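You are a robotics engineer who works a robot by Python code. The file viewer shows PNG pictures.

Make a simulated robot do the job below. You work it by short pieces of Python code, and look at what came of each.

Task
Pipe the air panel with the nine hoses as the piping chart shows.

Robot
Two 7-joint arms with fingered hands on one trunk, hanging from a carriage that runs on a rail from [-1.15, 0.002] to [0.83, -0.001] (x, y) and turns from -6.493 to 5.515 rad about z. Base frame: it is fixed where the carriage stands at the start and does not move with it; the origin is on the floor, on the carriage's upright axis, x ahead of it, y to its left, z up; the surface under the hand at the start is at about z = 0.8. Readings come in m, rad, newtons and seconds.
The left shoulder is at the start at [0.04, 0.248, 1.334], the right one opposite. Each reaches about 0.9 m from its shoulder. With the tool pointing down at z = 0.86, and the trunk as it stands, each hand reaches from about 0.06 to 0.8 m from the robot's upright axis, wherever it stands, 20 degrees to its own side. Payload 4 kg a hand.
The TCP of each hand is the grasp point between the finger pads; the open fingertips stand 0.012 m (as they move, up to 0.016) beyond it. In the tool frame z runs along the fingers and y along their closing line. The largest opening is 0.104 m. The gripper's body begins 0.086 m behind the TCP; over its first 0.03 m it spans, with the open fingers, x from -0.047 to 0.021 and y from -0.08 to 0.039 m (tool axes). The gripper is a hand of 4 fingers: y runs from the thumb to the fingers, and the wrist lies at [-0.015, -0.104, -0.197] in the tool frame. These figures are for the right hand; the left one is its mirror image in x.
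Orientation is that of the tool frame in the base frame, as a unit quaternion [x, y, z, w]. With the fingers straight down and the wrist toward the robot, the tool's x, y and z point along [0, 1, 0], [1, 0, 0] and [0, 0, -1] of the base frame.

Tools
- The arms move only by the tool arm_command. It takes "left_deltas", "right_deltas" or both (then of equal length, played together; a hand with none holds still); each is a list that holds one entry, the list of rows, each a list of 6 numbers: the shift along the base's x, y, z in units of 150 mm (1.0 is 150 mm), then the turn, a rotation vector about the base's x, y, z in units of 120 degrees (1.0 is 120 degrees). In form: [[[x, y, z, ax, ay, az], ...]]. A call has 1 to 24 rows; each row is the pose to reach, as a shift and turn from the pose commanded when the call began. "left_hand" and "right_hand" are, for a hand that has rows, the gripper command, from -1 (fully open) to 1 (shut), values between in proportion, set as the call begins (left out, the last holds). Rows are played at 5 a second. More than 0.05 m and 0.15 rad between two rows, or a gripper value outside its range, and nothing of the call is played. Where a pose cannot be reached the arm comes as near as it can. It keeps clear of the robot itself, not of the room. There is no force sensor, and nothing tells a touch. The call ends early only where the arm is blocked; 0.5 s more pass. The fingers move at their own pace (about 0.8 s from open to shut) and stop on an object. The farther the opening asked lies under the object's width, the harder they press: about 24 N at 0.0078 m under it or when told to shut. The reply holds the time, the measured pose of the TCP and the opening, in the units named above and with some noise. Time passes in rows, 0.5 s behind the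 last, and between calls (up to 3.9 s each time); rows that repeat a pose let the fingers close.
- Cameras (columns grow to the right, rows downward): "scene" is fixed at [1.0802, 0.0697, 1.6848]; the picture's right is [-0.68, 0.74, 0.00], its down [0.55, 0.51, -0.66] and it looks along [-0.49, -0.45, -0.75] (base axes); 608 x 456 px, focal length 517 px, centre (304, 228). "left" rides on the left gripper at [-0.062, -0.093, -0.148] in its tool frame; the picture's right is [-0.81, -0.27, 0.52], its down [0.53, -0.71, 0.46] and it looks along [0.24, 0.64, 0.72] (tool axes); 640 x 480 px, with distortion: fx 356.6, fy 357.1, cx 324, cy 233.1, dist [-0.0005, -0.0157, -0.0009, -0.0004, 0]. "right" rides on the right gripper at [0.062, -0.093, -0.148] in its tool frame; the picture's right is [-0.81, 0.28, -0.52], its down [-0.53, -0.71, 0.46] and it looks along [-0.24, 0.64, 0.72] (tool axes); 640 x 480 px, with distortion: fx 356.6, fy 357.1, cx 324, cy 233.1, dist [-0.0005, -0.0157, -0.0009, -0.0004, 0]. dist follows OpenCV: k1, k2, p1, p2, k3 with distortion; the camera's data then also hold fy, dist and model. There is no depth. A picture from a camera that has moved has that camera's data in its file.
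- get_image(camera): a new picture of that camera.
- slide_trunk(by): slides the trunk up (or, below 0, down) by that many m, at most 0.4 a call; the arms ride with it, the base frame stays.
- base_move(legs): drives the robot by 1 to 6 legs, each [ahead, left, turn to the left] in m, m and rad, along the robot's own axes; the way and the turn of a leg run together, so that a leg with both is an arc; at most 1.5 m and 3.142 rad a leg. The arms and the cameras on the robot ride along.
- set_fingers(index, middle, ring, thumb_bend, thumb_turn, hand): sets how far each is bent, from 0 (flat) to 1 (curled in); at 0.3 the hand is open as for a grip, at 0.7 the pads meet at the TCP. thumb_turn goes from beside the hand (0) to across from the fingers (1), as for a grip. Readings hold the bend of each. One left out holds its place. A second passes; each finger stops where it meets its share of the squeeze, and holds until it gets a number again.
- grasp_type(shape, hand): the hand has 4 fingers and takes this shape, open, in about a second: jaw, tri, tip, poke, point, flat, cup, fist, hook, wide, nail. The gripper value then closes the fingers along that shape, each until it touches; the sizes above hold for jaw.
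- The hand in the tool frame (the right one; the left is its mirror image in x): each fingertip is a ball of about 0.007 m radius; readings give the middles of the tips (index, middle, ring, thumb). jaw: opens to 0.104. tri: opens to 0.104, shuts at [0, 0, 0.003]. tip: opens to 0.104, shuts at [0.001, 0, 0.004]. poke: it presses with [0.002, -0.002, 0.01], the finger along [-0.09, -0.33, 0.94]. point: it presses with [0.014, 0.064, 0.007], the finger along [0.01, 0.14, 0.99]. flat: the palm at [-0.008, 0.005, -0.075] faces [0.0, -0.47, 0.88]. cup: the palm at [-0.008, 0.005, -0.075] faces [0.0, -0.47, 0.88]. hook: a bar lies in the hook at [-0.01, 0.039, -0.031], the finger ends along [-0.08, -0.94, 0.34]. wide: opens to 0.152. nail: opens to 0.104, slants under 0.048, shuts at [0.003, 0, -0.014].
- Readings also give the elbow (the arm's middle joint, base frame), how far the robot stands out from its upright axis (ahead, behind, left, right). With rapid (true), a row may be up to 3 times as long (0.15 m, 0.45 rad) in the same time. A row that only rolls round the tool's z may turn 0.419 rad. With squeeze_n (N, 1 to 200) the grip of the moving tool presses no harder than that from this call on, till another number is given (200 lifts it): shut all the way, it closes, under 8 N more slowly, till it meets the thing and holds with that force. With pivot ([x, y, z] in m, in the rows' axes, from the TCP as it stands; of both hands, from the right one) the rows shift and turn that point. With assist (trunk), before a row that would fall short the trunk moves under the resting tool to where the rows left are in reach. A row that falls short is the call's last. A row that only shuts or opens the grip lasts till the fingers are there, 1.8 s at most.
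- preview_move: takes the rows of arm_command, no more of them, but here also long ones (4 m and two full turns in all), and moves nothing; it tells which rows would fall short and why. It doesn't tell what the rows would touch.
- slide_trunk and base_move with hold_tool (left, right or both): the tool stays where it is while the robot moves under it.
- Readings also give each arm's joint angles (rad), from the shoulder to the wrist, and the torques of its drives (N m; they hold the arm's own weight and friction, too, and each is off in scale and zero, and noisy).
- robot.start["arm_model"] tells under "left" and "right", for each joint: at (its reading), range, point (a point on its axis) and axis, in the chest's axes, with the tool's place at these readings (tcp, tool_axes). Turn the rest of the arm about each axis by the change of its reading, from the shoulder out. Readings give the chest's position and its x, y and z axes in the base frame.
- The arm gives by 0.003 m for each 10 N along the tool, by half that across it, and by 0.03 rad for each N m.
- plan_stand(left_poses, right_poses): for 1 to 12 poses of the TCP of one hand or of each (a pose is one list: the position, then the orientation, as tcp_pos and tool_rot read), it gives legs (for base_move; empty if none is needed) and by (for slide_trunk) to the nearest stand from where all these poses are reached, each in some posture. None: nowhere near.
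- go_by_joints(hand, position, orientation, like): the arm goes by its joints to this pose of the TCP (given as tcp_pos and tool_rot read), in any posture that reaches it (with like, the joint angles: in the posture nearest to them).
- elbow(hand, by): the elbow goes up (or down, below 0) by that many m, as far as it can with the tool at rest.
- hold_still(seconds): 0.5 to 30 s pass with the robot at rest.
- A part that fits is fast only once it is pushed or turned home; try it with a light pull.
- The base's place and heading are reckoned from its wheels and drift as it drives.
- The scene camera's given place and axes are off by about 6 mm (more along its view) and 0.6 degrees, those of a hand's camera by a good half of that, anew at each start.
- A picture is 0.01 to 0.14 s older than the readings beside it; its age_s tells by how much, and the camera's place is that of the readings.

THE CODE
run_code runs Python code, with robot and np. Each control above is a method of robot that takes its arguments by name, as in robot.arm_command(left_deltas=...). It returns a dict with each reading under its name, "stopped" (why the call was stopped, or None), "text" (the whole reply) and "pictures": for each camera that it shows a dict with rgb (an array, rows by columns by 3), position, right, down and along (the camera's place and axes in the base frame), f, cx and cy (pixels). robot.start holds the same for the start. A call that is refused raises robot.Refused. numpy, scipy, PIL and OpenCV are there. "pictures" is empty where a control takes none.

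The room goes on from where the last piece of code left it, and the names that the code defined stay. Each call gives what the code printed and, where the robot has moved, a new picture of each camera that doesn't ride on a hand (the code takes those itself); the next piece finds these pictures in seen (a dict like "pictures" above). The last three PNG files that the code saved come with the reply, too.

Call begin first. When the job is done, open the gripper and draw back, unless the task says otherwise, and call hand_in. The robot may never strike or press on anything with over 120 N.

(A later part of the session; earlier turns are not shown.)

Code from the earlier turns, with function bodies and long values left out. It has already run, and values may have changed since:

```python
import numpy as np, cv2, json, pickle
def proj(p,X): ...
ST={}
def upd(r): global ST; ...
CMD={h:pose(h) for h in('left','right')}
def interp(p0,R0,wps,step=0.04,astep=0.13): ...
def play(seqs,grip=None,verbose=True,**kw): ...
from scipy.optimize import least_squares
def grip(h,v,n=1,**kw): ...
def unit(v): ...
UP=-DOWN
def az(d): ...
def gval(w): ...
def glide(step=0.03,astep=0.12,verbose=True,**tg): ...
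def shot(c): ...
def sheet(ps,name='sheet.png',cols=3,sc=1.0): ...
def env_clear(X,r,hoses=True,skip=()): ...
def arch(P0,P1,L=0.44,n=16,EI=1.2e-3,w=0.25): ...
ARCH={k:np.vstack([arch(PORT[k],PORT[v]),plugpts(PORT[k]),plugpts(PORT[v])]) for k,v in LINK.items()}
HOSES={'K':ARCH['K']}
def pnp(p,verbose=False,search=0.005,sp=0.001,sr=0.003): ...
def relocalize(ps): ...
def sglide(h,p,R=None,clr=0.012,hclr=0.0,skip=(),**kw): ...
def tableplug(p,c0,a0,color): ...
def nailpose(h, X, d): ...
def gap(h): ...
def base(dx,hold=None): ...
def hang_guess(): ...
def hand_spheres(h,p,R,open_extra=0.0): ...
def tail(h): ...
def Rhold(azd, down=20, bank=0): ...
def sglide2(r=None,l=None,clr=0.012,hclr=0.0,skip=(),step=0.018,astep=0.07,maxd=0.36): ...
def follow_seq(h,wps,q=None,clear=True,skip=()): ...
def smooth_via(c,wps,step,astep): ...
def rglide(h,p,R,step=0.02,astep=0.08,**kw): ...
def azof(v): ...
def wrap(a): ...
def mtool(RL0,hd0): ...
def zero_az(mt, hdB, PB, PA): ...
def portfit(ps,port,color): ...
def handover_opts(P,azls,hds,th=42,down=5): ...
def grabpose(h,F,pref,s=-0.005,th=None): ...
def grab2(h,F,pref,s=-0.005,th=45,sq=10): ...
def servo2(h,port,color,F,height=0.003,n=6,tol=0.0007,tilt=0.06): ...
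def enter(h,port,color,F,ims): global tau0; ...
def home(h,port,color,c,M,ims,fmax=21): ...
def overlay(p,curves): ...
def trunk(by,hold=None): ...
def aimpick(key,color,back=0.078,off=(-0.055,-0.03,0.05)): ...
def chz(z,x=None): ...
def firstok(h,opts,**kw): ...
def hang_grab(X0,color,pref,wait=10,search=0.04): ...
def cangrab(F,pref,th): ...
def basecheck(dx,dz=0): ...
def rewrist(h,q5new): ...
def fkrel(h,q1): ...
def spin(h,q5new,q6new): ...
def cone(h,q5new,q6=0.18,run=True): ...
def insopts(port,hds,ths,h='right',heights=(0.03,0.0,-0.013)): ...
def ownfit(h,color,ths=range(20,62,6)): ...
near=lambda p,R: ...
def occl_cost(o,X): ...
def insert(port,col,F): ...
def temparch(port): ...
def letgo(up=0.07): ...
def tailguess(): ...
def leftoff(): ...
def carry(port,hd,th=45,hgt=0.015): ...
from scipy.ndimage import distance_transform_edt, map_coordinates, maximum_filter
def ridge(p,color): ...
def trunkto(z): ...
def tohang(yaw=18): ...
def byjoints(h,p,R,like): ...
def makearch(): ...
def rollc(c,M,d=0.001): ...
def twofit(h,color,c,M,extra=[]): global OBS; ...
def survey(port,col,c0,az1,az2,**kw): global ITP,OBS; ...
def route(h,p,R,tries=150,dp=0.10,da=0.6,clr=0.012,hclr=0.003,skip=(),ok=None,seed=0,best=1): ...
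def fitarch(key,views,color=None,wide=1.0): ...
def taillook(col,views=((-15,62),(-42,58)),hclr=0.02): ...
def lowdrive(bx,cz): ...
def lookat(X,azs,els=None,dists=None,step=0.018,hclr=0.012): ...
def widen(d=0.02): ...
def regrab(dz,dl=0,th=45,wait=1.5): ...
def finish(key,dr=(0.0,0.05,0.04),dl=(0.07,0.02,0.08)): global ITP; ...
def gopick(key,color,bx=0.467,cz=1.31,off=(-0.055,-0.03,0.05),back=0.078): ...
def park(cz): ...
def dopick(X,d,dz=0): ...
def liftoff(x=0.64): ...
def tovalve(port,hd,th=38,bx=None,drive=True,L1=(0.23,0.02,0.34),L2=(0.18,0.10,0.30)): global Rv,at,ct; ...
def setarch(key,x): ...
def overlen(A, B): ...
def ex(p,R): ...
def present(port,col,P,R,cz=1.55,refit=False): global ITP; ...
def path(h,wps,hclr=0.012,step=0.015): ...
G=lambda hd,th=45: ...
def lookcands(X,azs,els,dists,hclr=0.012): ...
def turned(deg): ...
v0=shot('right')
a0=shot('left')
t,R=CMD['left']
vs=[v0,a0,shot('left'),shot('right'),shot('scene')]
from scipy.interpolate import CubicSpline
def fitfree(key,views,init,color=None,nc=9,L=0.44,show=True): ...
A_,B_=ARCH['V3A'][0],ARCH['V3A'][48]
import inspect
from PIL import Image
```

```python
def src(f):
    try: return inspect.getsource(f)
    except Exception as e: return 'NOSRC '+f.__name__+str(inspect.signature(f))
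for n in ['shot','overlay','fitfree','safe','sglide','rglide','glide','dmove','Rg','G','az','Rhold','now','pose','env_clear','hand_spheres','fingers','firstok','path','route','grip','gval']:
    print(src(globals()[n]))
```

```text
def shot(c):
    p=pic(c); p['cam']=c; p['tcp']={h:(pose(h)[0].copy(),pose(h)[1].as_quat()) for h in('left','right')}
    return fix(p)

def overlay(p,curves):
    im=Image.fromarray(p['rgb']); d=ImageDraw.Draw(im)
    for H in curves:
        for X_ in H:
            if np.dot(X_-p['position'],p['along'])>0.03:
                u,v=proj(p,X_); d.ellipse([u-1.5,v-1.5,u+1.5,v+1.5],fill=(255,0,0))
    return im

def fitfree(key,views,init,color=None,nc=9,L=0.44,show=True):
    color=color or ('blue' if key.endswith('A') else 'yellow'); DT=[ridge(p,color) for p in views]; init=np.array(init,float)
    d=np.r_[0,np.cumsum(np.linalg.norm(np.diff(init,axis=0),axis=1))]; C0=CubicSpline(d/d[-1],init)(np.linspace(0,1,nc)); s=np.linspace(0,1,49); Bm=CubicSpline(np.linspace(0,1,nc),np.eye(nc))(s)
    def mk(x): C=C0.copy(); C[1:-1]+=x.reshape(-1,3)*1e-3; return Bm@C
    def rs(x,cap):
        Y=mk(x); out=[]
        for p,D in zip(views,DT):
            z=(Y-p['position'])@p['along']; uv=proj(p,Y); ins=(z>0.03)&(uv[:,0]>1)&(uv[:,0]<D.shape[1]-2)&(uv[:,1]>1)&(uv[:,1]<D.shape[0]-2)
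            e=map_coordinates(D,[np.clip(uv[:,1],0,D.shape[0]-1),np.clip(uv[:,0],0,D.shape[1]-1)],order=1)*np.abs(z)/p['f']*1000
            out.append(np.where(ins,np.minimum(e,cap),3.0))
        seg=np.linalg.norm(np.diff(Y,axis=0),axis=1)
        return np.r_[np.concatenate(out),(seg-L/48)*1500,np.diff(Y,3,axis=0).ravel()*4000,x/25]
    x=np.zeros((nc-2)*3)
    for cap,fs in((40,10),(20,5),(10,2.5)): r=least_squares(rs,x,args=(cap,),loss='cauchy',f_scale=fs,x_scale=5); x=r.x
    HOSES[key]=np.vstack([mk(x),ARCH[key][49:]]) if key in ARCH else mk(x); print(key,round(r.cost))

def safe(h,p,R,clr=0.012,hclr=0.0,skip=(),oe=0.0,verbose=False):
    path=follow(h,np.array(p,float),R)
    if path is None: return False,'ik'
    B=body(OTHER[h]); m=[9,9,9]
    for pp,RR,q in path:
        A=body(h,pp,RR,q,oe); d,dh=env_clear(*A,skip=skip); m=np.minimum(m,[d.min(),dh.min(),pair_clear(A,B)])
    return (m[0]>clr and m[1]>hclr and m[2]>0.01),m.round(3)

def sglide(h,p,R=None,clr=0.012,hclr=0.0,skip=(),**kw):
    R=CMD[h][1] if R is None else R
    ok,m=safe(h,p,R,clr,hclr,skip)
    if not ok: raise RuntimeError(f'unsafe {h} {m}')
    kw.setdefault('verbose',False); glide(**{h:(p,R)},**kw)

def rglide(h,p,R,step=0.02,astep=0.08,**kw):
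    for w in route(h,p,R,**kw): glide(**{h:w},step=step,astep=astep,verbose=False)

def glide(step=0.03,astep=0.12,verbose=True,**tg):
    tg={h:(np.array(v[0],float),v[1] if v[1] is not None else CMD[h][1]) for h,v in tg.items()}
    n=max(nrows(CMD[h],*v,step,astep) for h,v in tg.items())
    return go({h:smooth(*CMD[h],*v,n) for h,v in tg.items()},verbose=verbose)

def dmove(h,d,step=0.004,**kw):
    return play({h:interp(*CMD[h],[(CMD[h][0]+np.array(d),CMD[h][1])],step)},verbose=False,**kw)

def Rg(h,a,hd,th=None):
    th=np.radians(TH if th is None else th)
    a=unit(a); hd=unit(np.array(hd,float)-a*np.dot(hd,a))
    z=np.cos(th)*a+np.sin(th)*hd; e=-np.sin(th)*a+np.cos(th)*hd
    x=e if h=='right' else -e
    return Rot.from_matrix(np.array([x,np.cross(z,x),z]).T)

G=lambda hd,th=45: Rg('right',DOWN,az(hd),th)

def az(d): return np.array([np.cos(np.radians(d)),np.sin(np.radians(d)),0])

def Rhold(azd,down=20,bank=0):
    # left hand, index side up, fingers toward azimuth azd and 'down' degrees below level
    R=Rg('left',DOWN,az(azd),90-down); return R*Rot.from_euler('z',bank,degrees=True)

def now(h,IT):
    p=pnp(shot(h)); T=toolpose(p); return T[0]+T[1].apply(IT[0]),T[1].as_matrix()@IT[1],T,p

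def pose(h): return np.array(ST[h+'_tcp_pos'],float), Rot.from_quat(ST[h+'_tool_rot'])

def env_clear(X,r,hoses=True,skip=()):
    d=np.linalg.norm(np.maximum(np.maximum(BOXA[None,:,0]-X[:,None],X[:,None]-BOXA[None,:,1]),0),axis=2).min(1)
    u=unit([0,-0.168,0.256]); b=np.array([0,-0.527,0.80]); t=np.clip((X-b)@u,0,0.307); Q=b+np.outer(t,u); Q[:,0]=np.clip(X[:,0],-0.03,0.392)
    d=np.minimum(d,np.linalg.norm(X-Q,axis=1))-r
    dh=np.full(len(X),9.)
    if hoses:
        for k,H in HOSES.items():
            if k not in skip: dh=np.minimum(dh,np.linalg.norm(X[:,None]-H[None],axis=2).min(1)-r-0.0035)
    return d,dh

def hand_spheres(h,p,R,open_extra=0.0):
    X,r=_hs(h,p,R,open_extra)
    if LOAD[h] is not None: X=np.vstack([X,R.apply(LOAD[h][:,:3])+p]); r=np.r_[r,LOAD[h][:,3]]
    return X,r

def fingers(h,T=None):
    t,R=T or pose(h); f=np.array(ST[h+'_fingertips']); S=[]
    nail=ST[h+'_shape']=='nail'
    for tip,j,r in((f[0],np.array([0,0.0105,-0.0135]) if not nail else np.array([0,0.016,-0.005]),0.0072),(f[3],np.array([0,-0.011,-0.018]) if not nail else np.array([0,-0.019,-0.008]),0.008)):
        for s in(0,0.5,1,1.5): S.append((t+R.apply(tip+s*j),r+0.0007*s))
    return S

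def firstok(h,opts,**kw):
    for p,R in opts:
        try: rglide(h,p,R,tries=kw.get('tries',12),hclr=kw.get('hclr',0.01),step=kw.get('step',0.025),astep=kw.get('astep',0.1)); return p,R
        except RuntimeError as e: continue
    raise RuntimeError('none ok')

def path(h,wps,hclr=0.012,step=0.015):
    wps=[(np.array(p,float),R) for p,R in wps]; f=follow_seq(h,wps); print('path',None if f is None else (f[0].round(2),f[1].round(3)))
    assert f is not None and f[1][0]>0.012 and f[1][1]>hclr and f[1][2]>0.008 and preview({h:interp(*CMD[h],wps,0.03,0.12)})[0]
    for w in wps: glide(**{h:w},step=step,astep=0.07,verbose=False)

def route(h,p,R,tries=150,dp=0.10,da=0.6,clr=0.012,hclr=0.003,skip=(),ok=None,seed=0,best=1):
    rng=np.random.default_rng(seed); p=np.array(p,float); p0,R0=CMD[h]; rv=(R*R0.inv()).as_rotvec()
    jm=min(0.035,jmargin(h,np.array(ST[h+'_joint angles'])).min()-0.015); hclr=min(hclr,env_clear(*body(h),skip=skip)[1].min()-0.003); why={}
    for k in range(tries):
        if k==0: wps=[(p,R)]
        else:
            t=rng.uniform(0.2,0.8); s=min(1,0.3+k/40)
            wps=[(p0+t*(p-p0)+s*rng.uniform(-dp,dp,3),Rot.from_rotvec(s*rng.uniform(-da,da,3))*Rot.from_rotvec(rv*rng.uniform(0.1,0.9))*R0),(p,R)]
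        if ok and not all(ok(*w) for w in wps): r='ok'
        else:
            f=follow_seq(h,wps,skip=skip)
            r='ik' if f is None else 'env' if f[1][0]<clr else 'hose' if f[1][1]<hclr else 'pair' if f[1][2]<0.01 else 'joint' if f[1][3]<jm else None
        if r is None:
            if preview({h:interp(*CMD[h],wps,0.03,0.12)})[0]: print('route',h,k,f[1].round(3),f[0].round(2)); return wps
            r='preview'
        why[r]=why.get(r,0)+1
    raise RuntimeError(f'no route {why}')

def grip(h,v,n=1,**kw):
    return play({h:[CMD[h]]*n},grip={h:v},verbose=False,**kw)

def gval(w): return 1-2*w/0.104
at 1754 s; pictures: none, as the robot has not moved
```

```python
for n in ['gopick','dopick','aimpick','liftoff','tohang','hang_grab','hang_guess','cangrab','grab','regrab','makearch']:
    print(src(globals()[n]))
vs=[pnp(shot('left')),pnp(shot('right')),shot('scene')]
H0=HOSES['V3A'][:49].copy()
fitfree('V3A',vs,H0[::6])
print(HOSES['V3A'][:49:4].round(3))
sheet([overlay(x,[HOSES['V3A']]) for x in vs],cols=2)
print(ST['right_joint angles'],CMD['right'][0],ST['chest position'])
```

```text
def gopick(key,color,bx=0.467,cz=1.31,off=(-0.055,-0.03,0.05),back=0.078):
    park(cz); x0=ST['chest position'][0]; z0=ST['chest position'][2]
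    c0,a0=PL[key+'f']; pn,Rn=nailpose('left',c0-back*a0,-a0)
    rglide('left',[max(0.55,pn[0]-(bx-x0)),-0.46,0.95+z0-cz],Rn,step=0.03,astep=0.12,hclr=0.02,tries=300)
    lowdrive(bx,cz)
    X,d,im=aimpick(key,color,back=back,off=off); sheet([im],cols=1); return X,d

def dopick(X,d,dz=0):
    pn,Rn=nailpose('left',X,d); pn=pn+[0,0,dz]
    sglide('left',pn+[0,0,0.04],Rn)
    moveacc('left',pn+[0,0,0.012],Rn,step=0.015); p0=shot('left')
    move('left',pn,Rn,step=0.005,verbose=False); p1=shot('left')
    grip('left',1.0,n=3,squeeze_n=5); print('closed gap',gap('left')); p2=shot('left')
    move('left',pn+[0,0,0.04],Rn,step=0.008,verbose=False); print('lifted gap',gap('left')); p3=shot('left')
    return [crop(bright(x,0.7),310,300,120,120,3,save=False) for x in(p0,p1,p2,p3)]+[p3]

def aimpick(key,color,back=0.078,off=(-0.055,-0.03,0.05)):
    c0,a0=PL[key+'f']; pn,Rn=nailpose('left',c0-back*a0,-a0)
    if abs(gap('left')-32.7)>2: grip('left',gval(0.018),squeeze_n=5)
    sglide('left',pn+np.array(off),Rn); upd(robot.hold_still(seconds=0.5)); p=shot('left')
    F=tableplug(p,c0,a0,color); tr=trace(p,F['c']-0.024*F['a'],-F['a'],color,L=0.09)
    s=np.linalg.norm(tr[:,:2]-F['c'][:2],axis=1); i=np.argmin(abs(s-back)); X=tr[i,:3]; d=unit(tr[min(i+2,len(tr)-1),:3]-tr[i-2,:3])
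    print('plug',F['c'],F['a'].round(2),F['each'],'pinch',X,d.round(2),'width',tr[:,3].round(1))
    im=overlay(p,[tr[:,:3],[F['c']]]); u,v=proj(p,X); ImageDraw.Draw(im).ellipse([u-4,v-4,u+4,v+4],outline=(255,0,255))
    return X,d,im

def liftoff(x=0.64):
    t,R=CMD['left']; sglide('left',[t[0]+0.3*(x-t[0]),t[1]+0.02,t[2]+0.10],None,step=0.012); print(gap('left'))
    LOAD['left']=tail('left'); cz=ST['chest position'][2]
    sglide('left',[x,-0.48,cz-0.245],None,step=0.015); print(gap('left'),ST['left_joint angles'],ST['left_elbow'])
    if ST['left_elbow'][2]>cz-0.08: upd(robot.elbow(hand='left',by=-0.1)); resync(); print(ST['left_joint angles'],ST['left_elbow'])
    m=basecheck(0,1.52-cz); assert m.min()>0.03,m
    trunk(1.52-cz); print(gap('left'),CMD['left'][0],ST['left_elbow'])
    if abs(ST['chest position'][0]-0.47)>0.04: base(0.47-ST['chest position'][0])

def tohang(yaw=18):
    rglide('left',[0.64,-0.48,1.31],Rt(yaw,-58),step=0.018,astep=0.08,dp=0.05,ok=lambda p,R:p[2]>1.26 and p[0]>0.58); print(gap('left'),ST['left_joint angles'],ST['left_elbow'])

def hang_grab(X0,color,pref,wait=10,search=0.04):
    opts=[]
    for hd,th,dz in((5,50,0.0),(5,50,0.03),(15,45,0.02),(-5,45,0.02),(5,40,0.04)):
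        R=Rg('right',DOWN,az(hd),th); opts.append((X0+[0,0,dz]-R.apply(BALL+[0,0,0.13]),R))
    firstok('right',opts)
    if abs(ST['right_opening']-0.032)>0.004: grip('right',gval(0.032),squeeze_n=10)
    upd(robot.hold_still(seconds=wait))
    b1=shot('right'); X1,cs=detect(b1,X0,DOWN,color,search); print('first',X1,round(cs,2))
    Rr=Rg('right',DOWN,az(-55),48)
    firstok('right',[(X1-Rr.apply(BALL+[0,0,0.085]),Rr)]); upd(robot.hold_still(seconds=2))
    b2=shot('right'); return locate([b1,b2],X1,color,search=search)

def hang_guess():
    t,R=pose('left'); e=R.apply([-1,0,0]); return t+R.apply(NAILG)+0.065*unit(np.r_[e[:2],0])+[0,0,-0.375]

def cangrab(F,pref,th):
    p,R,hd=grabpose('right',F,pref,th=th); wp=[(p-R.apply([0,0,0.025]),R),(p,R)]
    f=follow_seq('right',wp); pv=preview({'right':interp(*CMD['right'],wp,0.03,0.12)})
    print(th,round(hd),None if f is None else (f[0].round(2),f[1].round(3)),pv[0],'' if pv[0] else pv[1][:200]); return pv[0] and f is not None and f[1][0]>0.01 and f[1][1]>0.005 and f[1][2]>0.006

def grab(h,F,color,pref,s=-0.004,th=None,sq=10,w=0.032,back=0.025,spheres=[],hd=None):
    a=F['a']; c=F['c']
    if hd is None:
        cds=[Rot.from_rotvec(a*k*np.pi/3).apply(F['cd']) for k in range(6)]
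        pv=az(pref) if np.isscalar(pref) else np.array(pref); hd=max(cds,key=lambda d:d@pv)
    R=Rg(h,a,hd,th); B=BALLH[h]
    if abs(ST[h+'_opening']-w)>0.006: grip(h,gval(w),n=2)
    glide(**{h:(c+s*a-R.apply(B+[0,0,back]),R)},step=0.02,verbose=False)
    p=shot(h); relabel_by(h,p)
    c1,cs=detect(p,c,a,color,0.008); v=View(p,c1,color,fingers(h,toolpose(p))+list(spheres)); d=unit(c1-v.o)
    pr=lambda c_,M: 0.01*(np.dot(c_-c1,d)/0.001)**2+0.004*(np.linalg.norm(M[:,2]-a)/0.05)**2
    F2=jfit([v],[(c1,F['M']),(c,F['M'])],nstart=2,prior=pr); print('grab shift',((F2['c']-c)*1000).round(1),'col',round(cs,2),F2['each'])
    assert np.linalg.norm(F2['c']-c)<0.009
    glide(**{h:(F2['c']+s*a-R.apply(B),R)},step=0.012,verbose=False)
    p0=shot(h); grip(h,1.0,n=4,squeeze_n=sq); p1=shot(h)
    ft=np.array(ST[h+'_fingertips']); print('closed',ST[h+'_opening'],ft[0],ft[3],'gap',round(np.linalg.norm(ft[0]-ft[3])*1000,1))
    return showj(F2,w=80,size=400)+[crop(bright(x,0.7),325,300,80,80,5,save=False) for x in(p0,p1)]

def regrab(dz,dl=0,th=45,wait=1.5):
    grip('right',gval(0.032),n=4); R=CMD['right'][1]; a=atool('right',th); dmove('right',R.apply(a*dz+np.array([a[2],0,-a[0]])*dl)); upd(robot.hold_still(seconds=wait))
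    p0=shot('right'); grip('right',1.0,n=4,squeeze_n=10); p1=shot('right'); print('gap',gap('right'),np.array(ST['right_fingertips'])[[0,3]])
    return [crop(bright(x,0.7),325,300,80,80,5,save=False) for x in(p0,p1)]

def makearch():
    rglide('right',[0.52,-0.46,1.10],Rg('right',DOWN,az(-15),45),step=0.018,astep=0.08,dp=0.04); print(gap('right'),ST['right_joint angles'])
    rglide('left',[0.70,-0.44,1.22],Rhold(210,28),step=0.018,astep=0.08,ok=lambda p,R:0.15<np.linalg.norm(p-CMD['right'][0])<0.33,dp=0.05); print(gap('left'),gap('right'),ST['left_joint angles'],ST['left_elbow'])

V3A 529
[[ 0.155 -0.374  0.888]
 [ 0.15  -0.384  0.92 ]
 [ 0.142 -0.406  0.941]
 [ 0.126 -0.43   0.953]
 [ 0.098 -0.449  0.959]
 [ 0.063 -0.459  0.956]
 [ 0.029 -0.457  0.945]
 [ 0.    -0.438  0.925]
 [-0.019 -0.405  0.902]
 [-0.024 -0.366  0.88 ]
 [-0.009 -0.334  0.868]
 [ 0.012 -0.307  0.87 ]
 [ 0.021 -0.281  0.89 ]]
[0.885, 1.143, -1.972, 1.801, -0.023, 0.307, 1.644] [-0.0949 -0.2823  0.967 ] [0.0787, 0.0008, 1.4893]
at 1754 s; pictures: sheet.png
```

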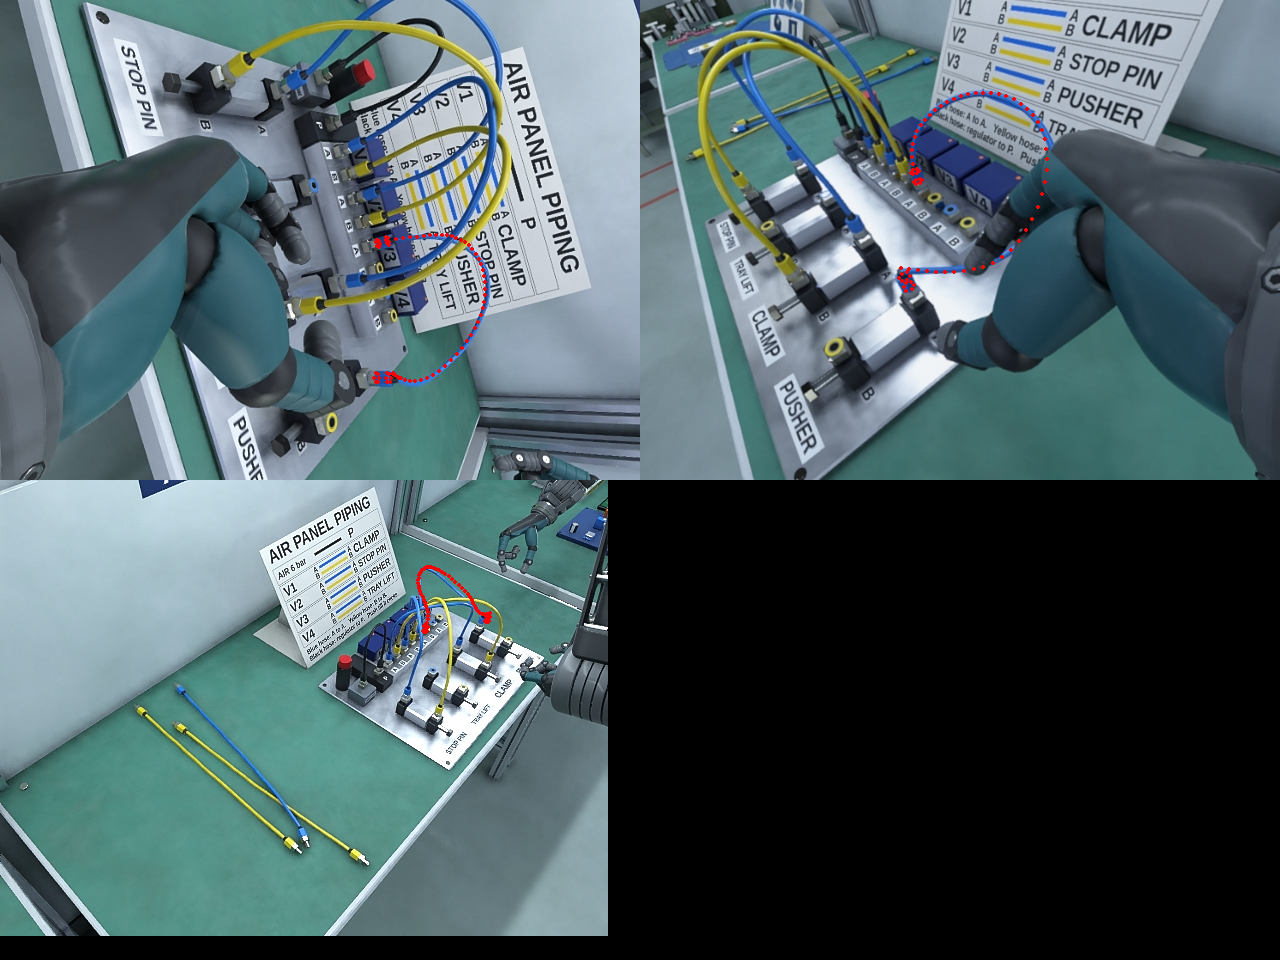

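```python
for L in (0.38,0.40,0.42):
    fitfree('V3A',vs,H0[::6],L=L); print(L,HOSES['V3A'][:49:6].round(3).tolist())
fitfree('V3A',vs,H0[::6],L=0.40)
ov=[overlay(x,[HOSES['V3A'][:49:2]]) for x in vs]
ov[2]=ov[2].crop((380,60,540,180)).resize((640,480),Image.LANCZOS)
sheet(ov+[Image.fromarray(vs[2]['rgb']).crop((380,60,540,180)).resize((640,480),Image.LANCZOS)],cols=2)
print([ (k,round(float(np.linalg.norm(np.diff(HOSES[k][:49],axis=0),axis=1).sum()),3)) for k in HOSES])
```

```text
V3A 550
0.38 [[0.155, -0.374, 0.888], [0.146, -0.395, 0.932], [0.126, -0.43, 0.953], [0.085, -0.455, 0.959], [0.039, -0.459, 0.949], [-0.003, -0.435, 0.923], [-0.024, -0.367, 0.882], [0.001, -0.318, 0.867], [0.021, -0.281, 0.89]]
V3A 559
0.4 [[0.155, -0.374, 0.888], [0.157, -0.401, 0.928], [0.126, -0.429, 0.952], [0.085, -0.455, 0.959], [0.04, -0.459, 0.95], [-0.001, -0.437, 0.925], [-0.024, -0.369, 0.883], [0.001, -0.319, 0.867], [0.021, -0.281, 0.89]]
V3A 532
0.42 [[0.155, -0.374, 0.888], [0.146, -0.394, 0.931], [0.126, -0.43, 0.953], [0.084, -0.455, 0.958], [0.035, -0.458, 0.947], [-0.007, -0.43, 0.918], [-0.024, -0.369, 0.881], [0.001, -0.32, 0.867], [0.021, -0.281, 0.89]]
V3A 559
[('K', 0.275), ('V1A', 0.439), ('V1B', 0.433), ('V2A', 0.452), ('V2B', 0.437), ('V3A', 0.444)]
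at 1754 s; pictures: sheet.png
```

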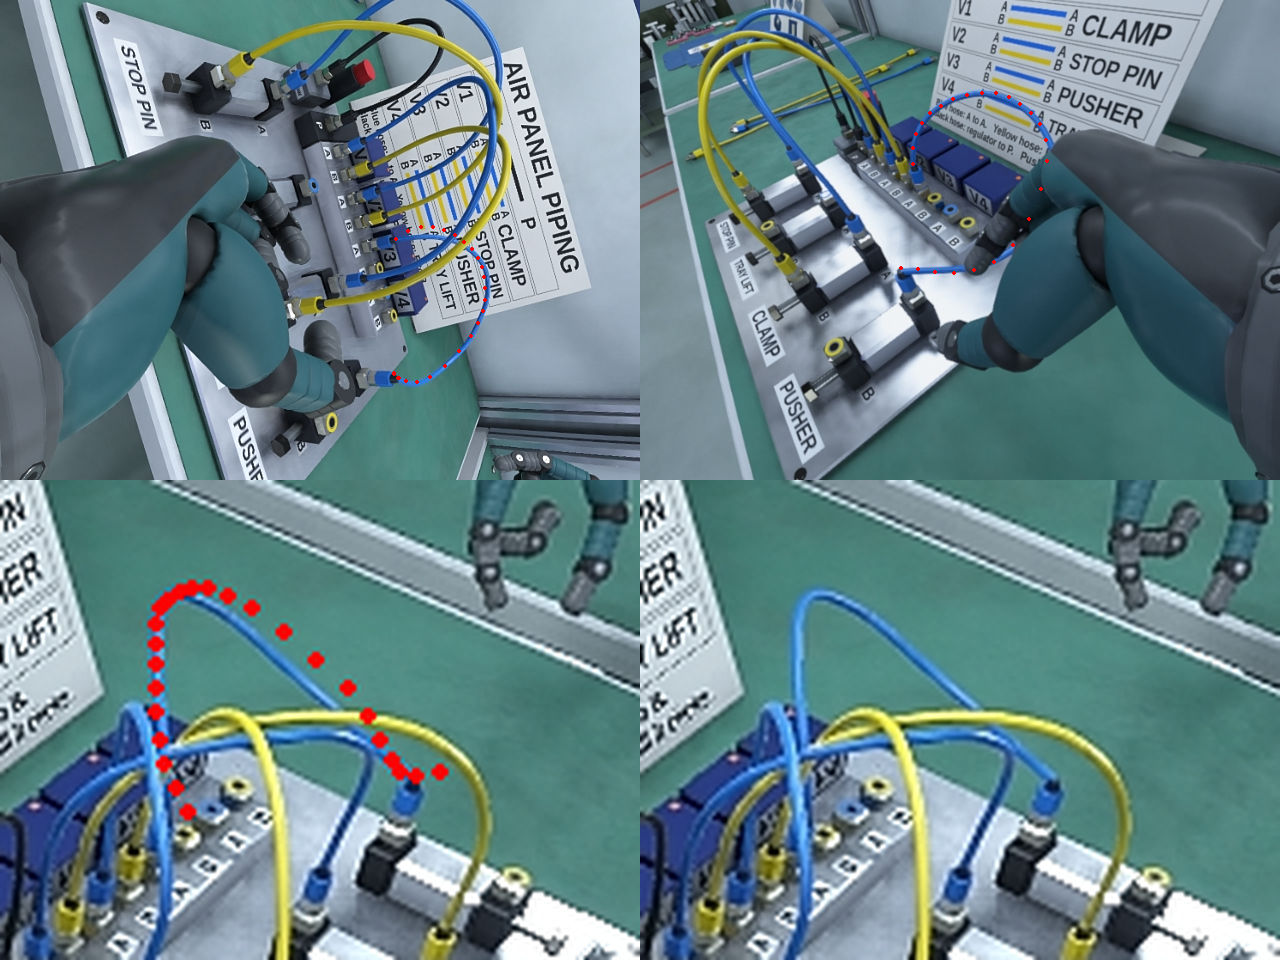

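```python
R=G(-95,25)
rglide('right',[-0.04,-0.33,0.98],R,hclr=0.012,dp=0.05)
upd(robot.hold_still(seconds=0.5))
v1=pnp(shot('right'),verbose=True)
vs2=[pnp(shot('left')),vs[1],v1]
fitfree('V3A',vs2,HOSES['V3A'][:49:6],L=0.43)
print(HOSES['V3A'][:49:4].round(3),ST['right_joint angles'],gap('right'))
sheet([overlay(x,[HOSES['V3A'][:49:2]]) for x in vs2],cols=2)
```

```text
route right 0 [0.124 0.09  0.177 0.175] [-0.45 -0.23 -0.52  1.83 -1.16 -1.54  2.26]
pnp 2 d [-0.3  0.1 -0.3  1.4 -0.5 -1.1] rms 0.03
V3A 218
[[ 0.155 -0.374  0.888]
 [ 0.149 -0.385  0.922]
 [ 0.134 -0.404  0.946]
 [ 0.111 -0.425  0.961]
 [ 0.08  -0.444  0.963]
 [ 0.047 -0.454  0.955]
 [ 0.017 -0.453  0.939]
 [-0.008 -0.437  0.918]
 [-0.023 -0.407  0.897]
 [-0.025 -0.371  0.881]
 [-0.015 -0.337  0.876]
 [ 0.002 -0.307  0.88 ]
 [ 0.021 -0.281  0.89 ]] [-0.302, -0.003, -0.686, 1.834, -0.939, -1.752, 2.379] 47.7
at 1764 s; pictures: scene, sheet.png
```

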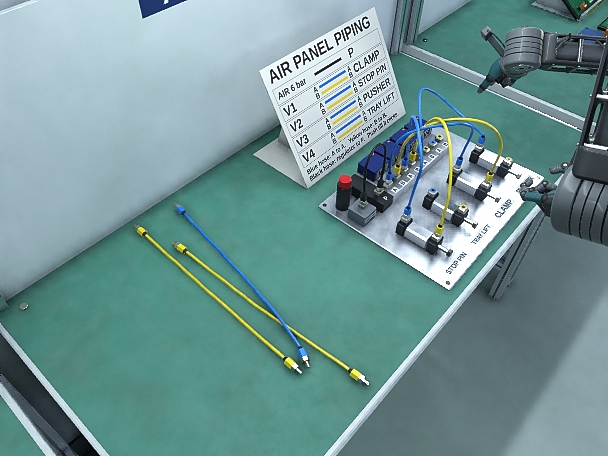

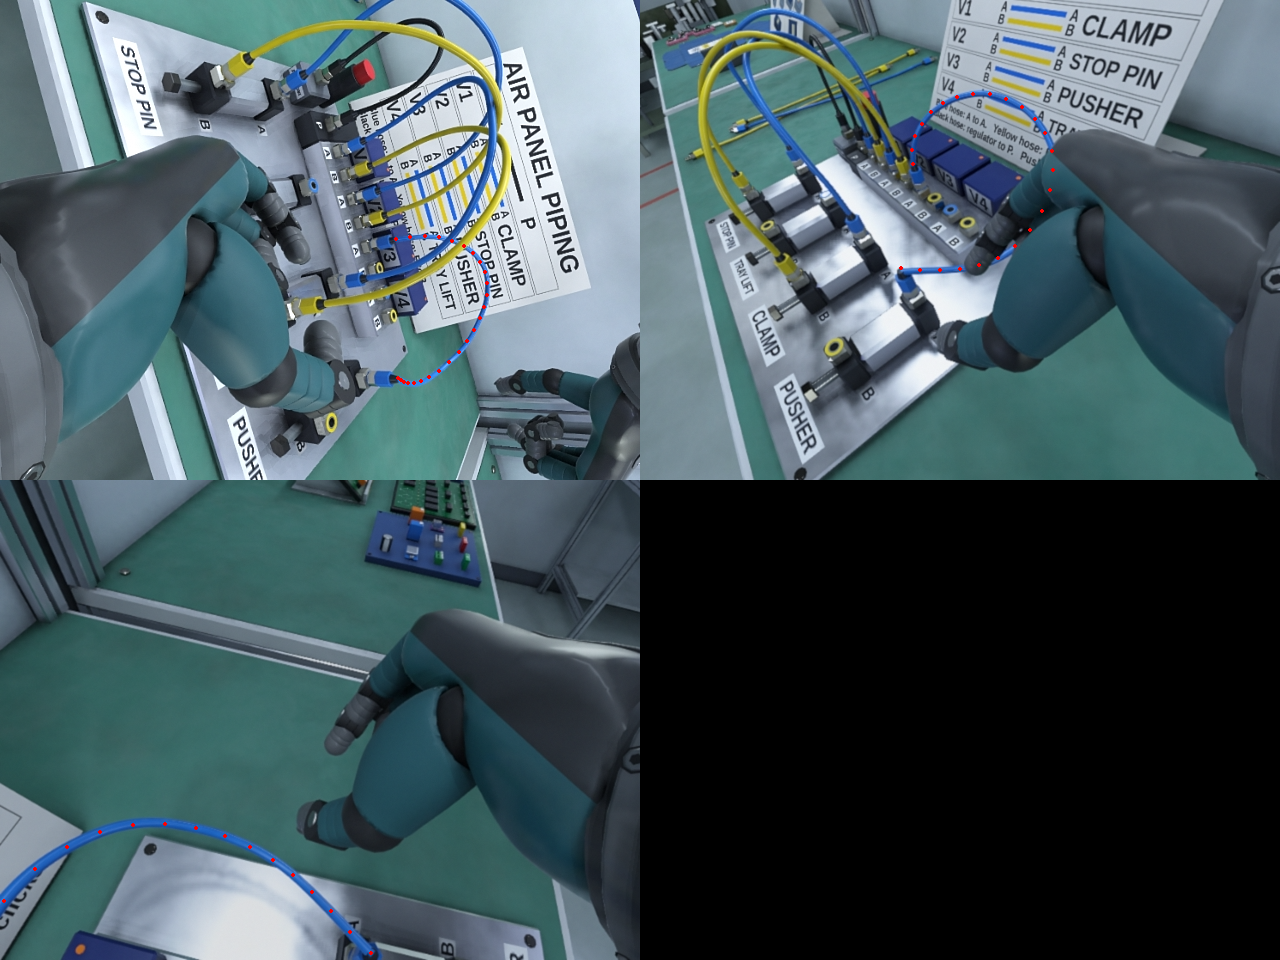

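```python
H=HOSES['V3A']; X0=H[36].copy(); R=G(-95,22)
p=X0-R.apply([0,0,-0.012])
A=hand_spheres('right',p,R); d,dh=env_clear(*A,skip=('V3A',)); print(d.min(),dh.min(), np.linalg.norm(A[0][:,None]-H[None,45:],axis=2).min(1).__sub__(A[1]).min())
sglide('right',p-R.apply([0,0,0.045]),R,skip=('V3A',),step=0.015)
a=shot('right')
sglide('right',p,R,skip=('V3A',),step=0.01)
b=shot('right'); l=shot('left')
sheet([a,b,l],cols=2)
```

```text
0.042914013291923396 0.051694965521371886 0.04166379766814424
at 1768 s; pictures: scene, sheet.png
```

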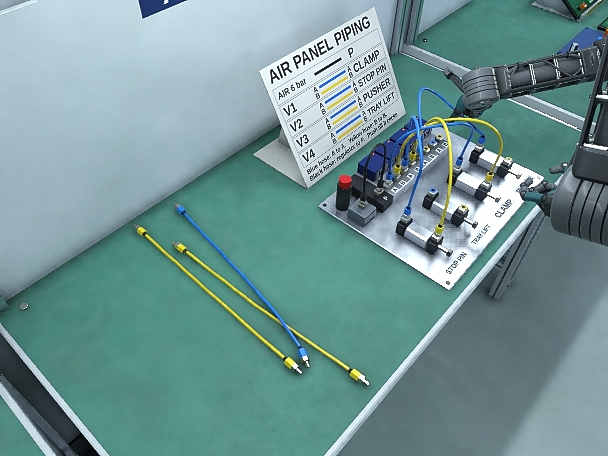

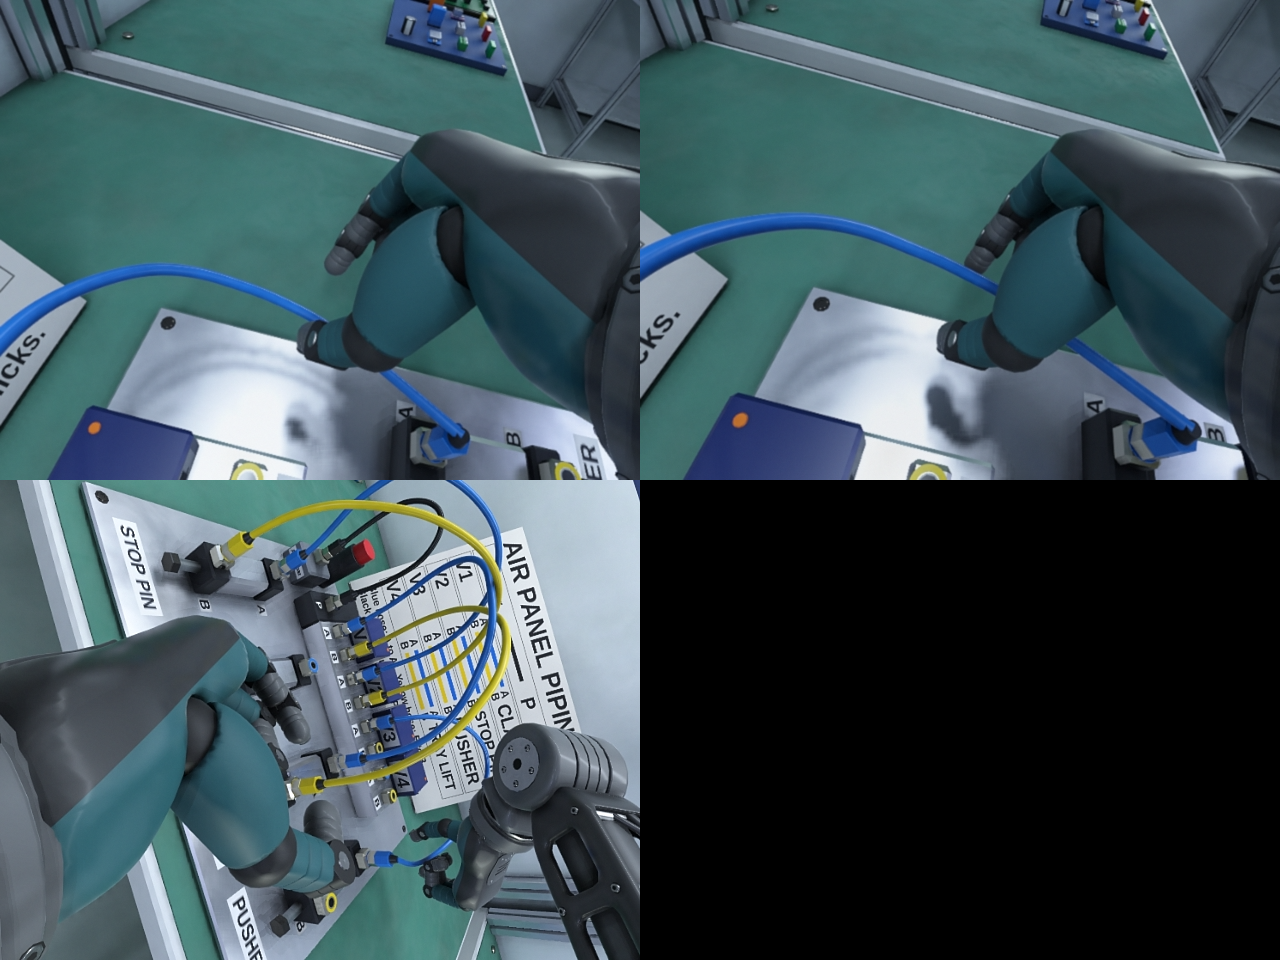

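```python
grip('right',1.0,n=4,squeeze_n=3); print('gap',gap('right')); a=shot('right')
B0=H[48].copy(); ax=unit(H[0]-B0); r0=X0-B0; along=np.dot(r0,ax); rp=r0-along*ax; print(along,np.linalg.norm(rp),rp)
w=np.cross(UP,ax); print(w)
el0=np.arctan2(rp[2],-np.dot(rp,w)); print(np.degrees(el0))
def arcpose(el,th):
    s=(el-np.degrees(el0))/(90-np.degrees(el0))
    X=B0+(along*(1-s)+(-0.018)*s)*ax+np.linalg.norm(rp)*(np.sin(np.radians(el))*UP-np.cos(np.radians(el))*w)
    R=G(-95-15*s,th); return X-R.apply([0,0,-0.008]),R
wps=[arcpose(e,t) for e,t in((10,25),(25,30),(40,35),(55,40))]
print([w_[0].round(3) for w_ in wps]); f=follow_seq('right',wps,skip=('V3A',)); print(f)
play({'right':interp(*CMD['right'],wps,0.008,0.05)},verbose=False)
print(gap('right')); sheet([a,shot('right'),shot('left')],cols=2)
```

```text
gap 10.4
0.014229745120878613 0.10050975708806728 [-0.0574 -0.0821 -0.0085]
[0.5719 0.8203 0.    ]
-4.8767690294068675
[array([-0.029, -0.37 ,  0.9  ]), array([-0.028, -0.362,  0.926]), array([-0.025, -0.348,  0.948]), array([-0.018, -0.329,  0.966])]
(array([-0.3278, -0.1242, -0.6965,  1.627 , -1.1882, -1.6819,  2.759 ]), array([0.0595, 0.0441, 0.1324, 0.2429]))
10.4
at 1774 s; pictures: scene, sheet.png
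```

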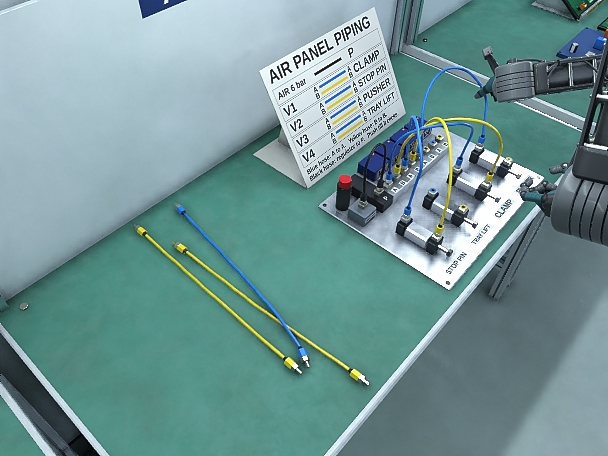

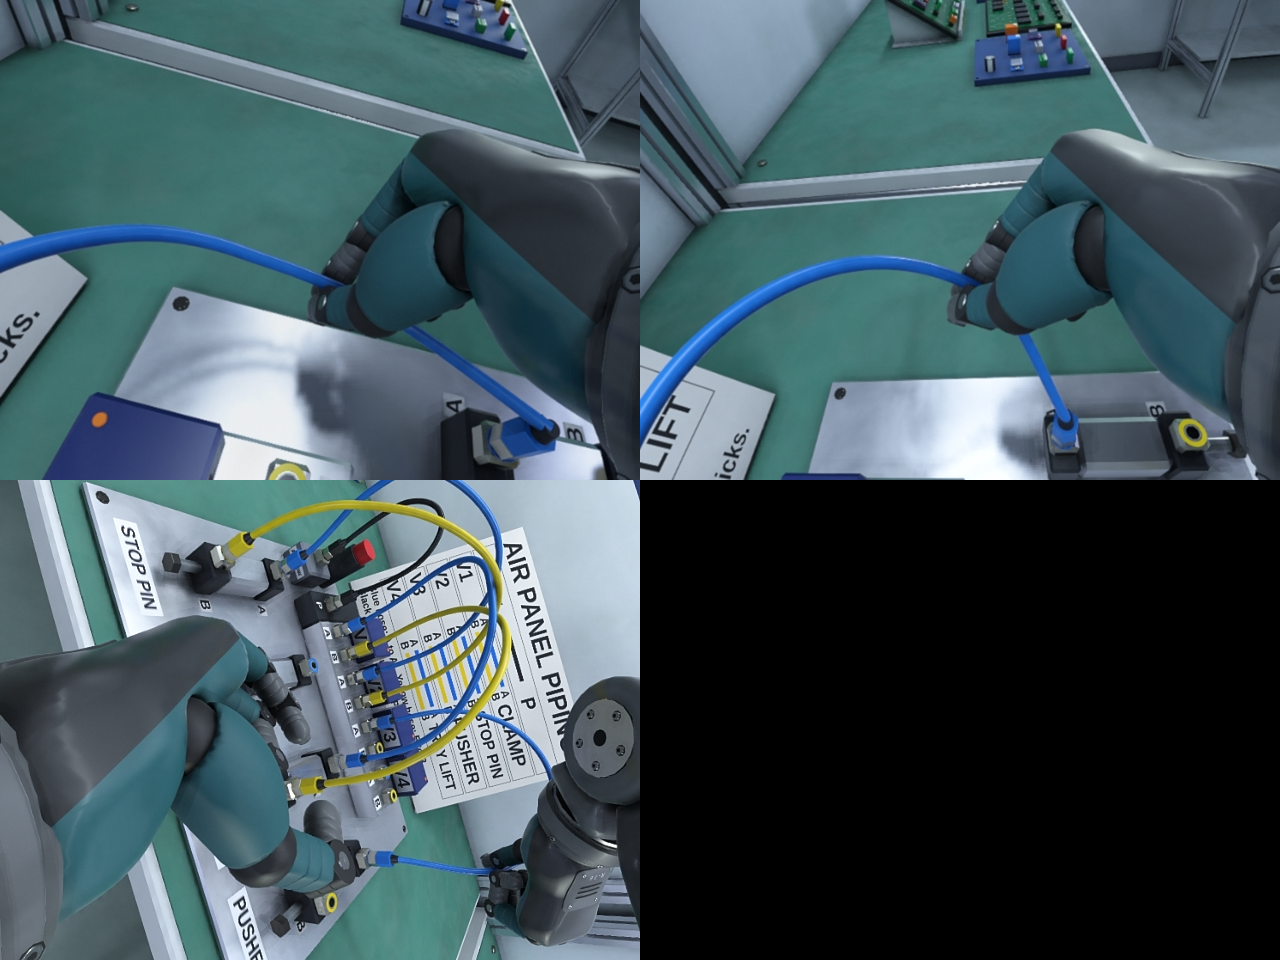

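```python
wps=[arcpose(e,t) for e,t in((70,44),(85,48),(100,52))]
print([w_[0].round(3) for w_ in wps]); f=follow_seq('right',wps,skip=('V3A',)); print(f)
assert f[1][2]>0.02 and f[1][1]>0.005
play({'right':interp(*CMD['right'],wps,0.008,0.05)},verbose=False); upd(robot.hold_still(seconds=2))
print(gap('right')); sheet([shot('right'),shot('left')],cols=2)
```

```text
[array([-0.01 , -0.308,  0.979]), array([ 0.001, -0.284,  0.985]), array([ 0.011, -0.26 ,  0.984])]
None
Traceback (most recent call last):
  File "code246", line 3, in <module>
    assert f[1][2]>0.02 and f[1][1]>0.005
           ~^^^
TypeError: 'NoneType' object is not subscriptable
at 1774 s; pictures: none, as the robot has not moved
```

```python
def arc2(el,hd,th):
    p,R=arcpose(el,th); X=p+R.apply([0,0,-0.008]); R=G(hd,th); return X-R.apply([0,0,-0.008]),R
for hd,th in((-100,42),(-90,45),(-80,45)):
    wps=[arc2(e,-105+(hd+105)*s,40+(th-40)*s) for e,s in((70,.33),(85,.66),(100,1))]; f=follow_seq('right',wps,skip=('V3A',)); print(hd,th,f)
    if f is not None and f[1][2]>0.02 and f[1][1]>0.005 and f[1][3]>0.08: break
else: raise RuntimeError
play({'right':interp(*CMD['right'],wps,0.008,0.05)},verbose=False); upd(robot.hold_still(seconds=2))
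print(gap('right')); sheet([shot('right'),shot('left')],cols=2)
```

```text
-100 42 (array([-0.4832, -0.0827, -0.8361,  1.7079, -1.308 , -1.7024,  2.8215]), array([0.1149, 0.0547, 0.0948, 0.1805]))
9.1
at 1779 s; pictures: scene, sheet.png
```

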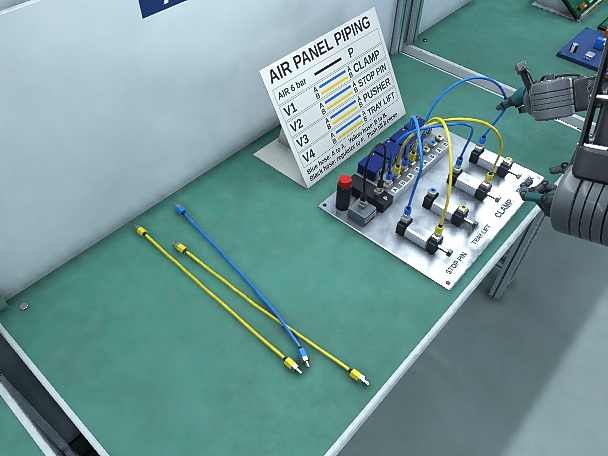

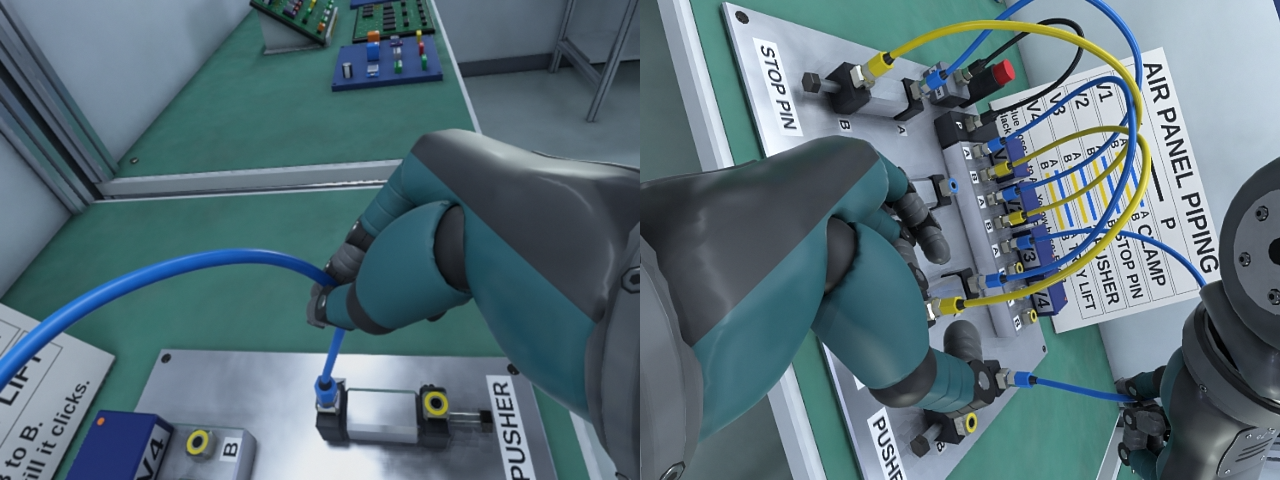

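```python
grip('right',gval(0.012),n=3,squeeze_n=10); grip('right',gval(0.032),n=4); a=shot('right'); upd(robot.hold_still(seconds=4)); b=shot('right')
sheet([a,b,shot('left')],cols=2)
```

```text
at 1786 s; pictures: scene, sheet.png
```

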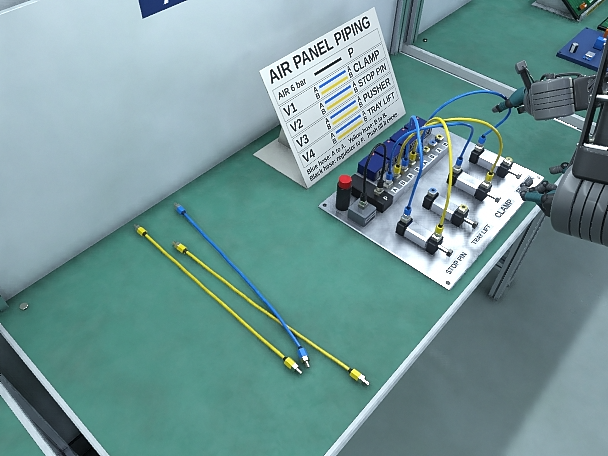

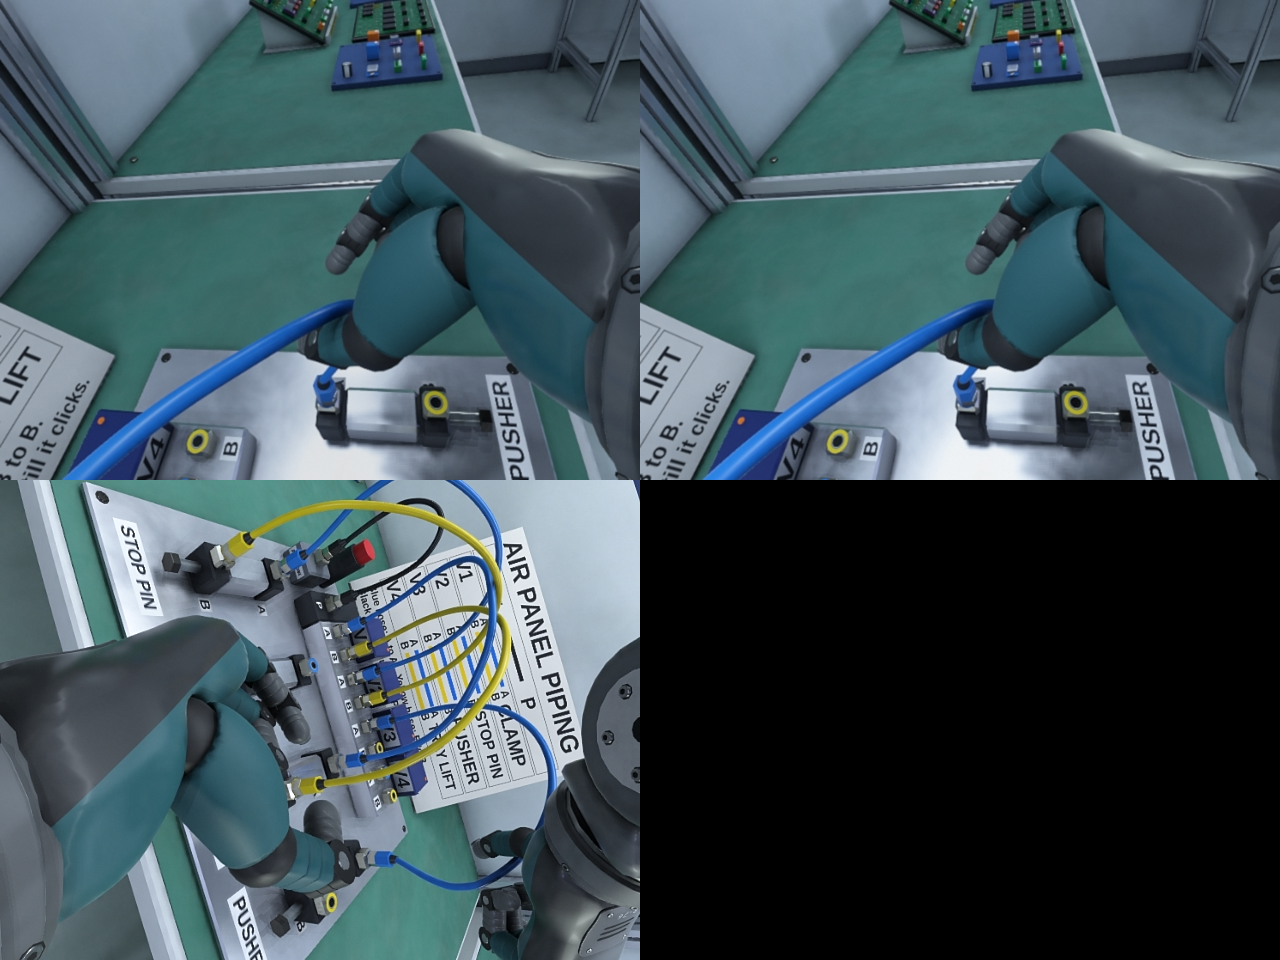

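```python
vs=[pnp(shot('left')),pnp(shot('right')),shot('scene')]
init=[H[0],[0.16,-0.375,0.95],[0.125,-0.34,1.02],[0.06,-0.28,1.04],[0.005,-0.245,0.985],[0.0,-0.255,0.925],H[48]]
fitfree('V3A',vs[:2],init,L=0.43); print(HOSES['V3A'][:49:4].round(3))
sheet([overlay(x,[HOSES['V3A'][:49:2]]) for x in vs],cols=2); print(CMD['right'][0])
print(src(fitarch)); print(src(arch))
```

```text
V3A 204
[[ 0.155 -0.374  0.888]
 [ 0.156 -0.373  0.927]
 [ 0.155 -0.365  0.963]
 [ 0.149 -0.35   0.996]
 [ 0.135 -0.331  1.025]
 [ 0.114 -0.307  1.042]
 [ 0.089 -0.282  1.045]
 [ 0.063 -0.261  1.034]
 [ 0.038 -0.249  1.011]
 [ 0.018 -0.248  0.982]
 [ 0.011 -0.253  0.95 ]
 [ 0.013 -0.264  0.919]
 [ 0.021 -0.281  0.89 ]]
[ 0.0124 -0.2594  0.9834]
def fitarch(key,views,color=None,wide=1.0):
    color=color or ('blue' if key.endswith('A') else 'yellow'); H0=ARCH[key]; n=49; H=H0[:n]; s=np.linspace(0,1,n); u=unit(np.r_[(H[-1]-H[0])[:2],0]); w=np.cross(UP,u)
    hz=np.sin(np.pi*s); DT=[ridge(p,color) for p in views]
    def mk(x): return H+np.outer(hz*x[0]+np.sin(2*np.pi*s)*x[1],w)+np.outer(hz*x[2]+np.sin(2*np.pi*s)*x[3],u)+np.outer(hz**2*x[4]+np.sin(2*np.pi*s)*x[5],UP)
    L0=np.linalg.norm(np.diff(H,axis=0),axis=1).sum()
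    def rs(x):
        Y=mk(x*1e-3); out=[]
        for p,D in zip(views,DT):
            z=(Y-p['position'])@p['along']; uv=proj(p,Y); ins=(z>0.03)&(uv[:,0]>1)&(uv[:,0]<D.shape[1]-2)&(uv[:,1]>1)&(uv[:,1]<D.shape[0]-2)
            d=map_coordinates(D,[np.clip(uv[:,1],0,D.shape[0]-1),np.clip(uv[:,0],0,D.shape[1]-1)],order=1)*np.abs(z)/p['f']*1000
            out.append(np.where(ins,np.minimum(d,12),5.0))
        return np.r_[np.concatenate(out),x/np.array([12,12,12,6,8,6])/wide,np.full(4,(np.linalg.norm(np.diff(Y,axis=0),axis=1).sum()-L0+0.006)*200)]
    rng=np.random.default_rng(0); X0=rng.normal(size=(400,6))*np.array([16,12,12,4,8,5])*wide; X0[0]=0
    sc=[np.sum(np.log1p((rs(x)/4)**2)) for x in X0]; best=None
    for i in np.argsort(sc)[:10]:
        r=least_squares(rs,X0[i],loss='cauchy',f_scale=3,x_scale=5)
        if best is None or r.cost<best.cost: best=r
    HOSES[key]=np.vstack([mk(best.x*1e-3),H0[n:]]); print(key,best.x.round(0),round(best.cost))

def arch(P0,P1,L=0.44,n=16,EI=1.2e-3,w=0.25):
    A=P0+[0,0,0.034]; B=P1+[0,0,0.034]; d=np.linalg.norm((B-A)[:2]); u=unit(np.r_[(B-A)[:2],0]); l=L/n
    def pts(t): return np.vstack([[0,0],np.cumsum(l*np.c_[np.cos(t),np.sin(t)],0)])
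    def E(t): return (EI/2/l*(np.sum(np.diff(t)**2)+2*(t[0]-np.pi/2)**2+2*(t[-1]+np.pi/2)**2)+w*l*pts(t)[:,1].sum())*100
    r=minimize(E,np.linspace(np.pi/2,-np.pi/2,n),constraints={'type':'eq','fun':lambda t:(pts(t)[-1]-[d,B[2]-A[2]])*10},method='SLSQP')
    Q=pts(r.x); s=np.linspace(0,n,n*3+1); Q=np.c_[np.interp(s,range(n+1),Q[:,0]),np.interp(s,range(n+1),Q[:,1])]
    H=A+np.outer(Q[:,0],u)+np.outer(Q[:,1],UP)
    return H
at 1786 s; pictures: sheet.png
```

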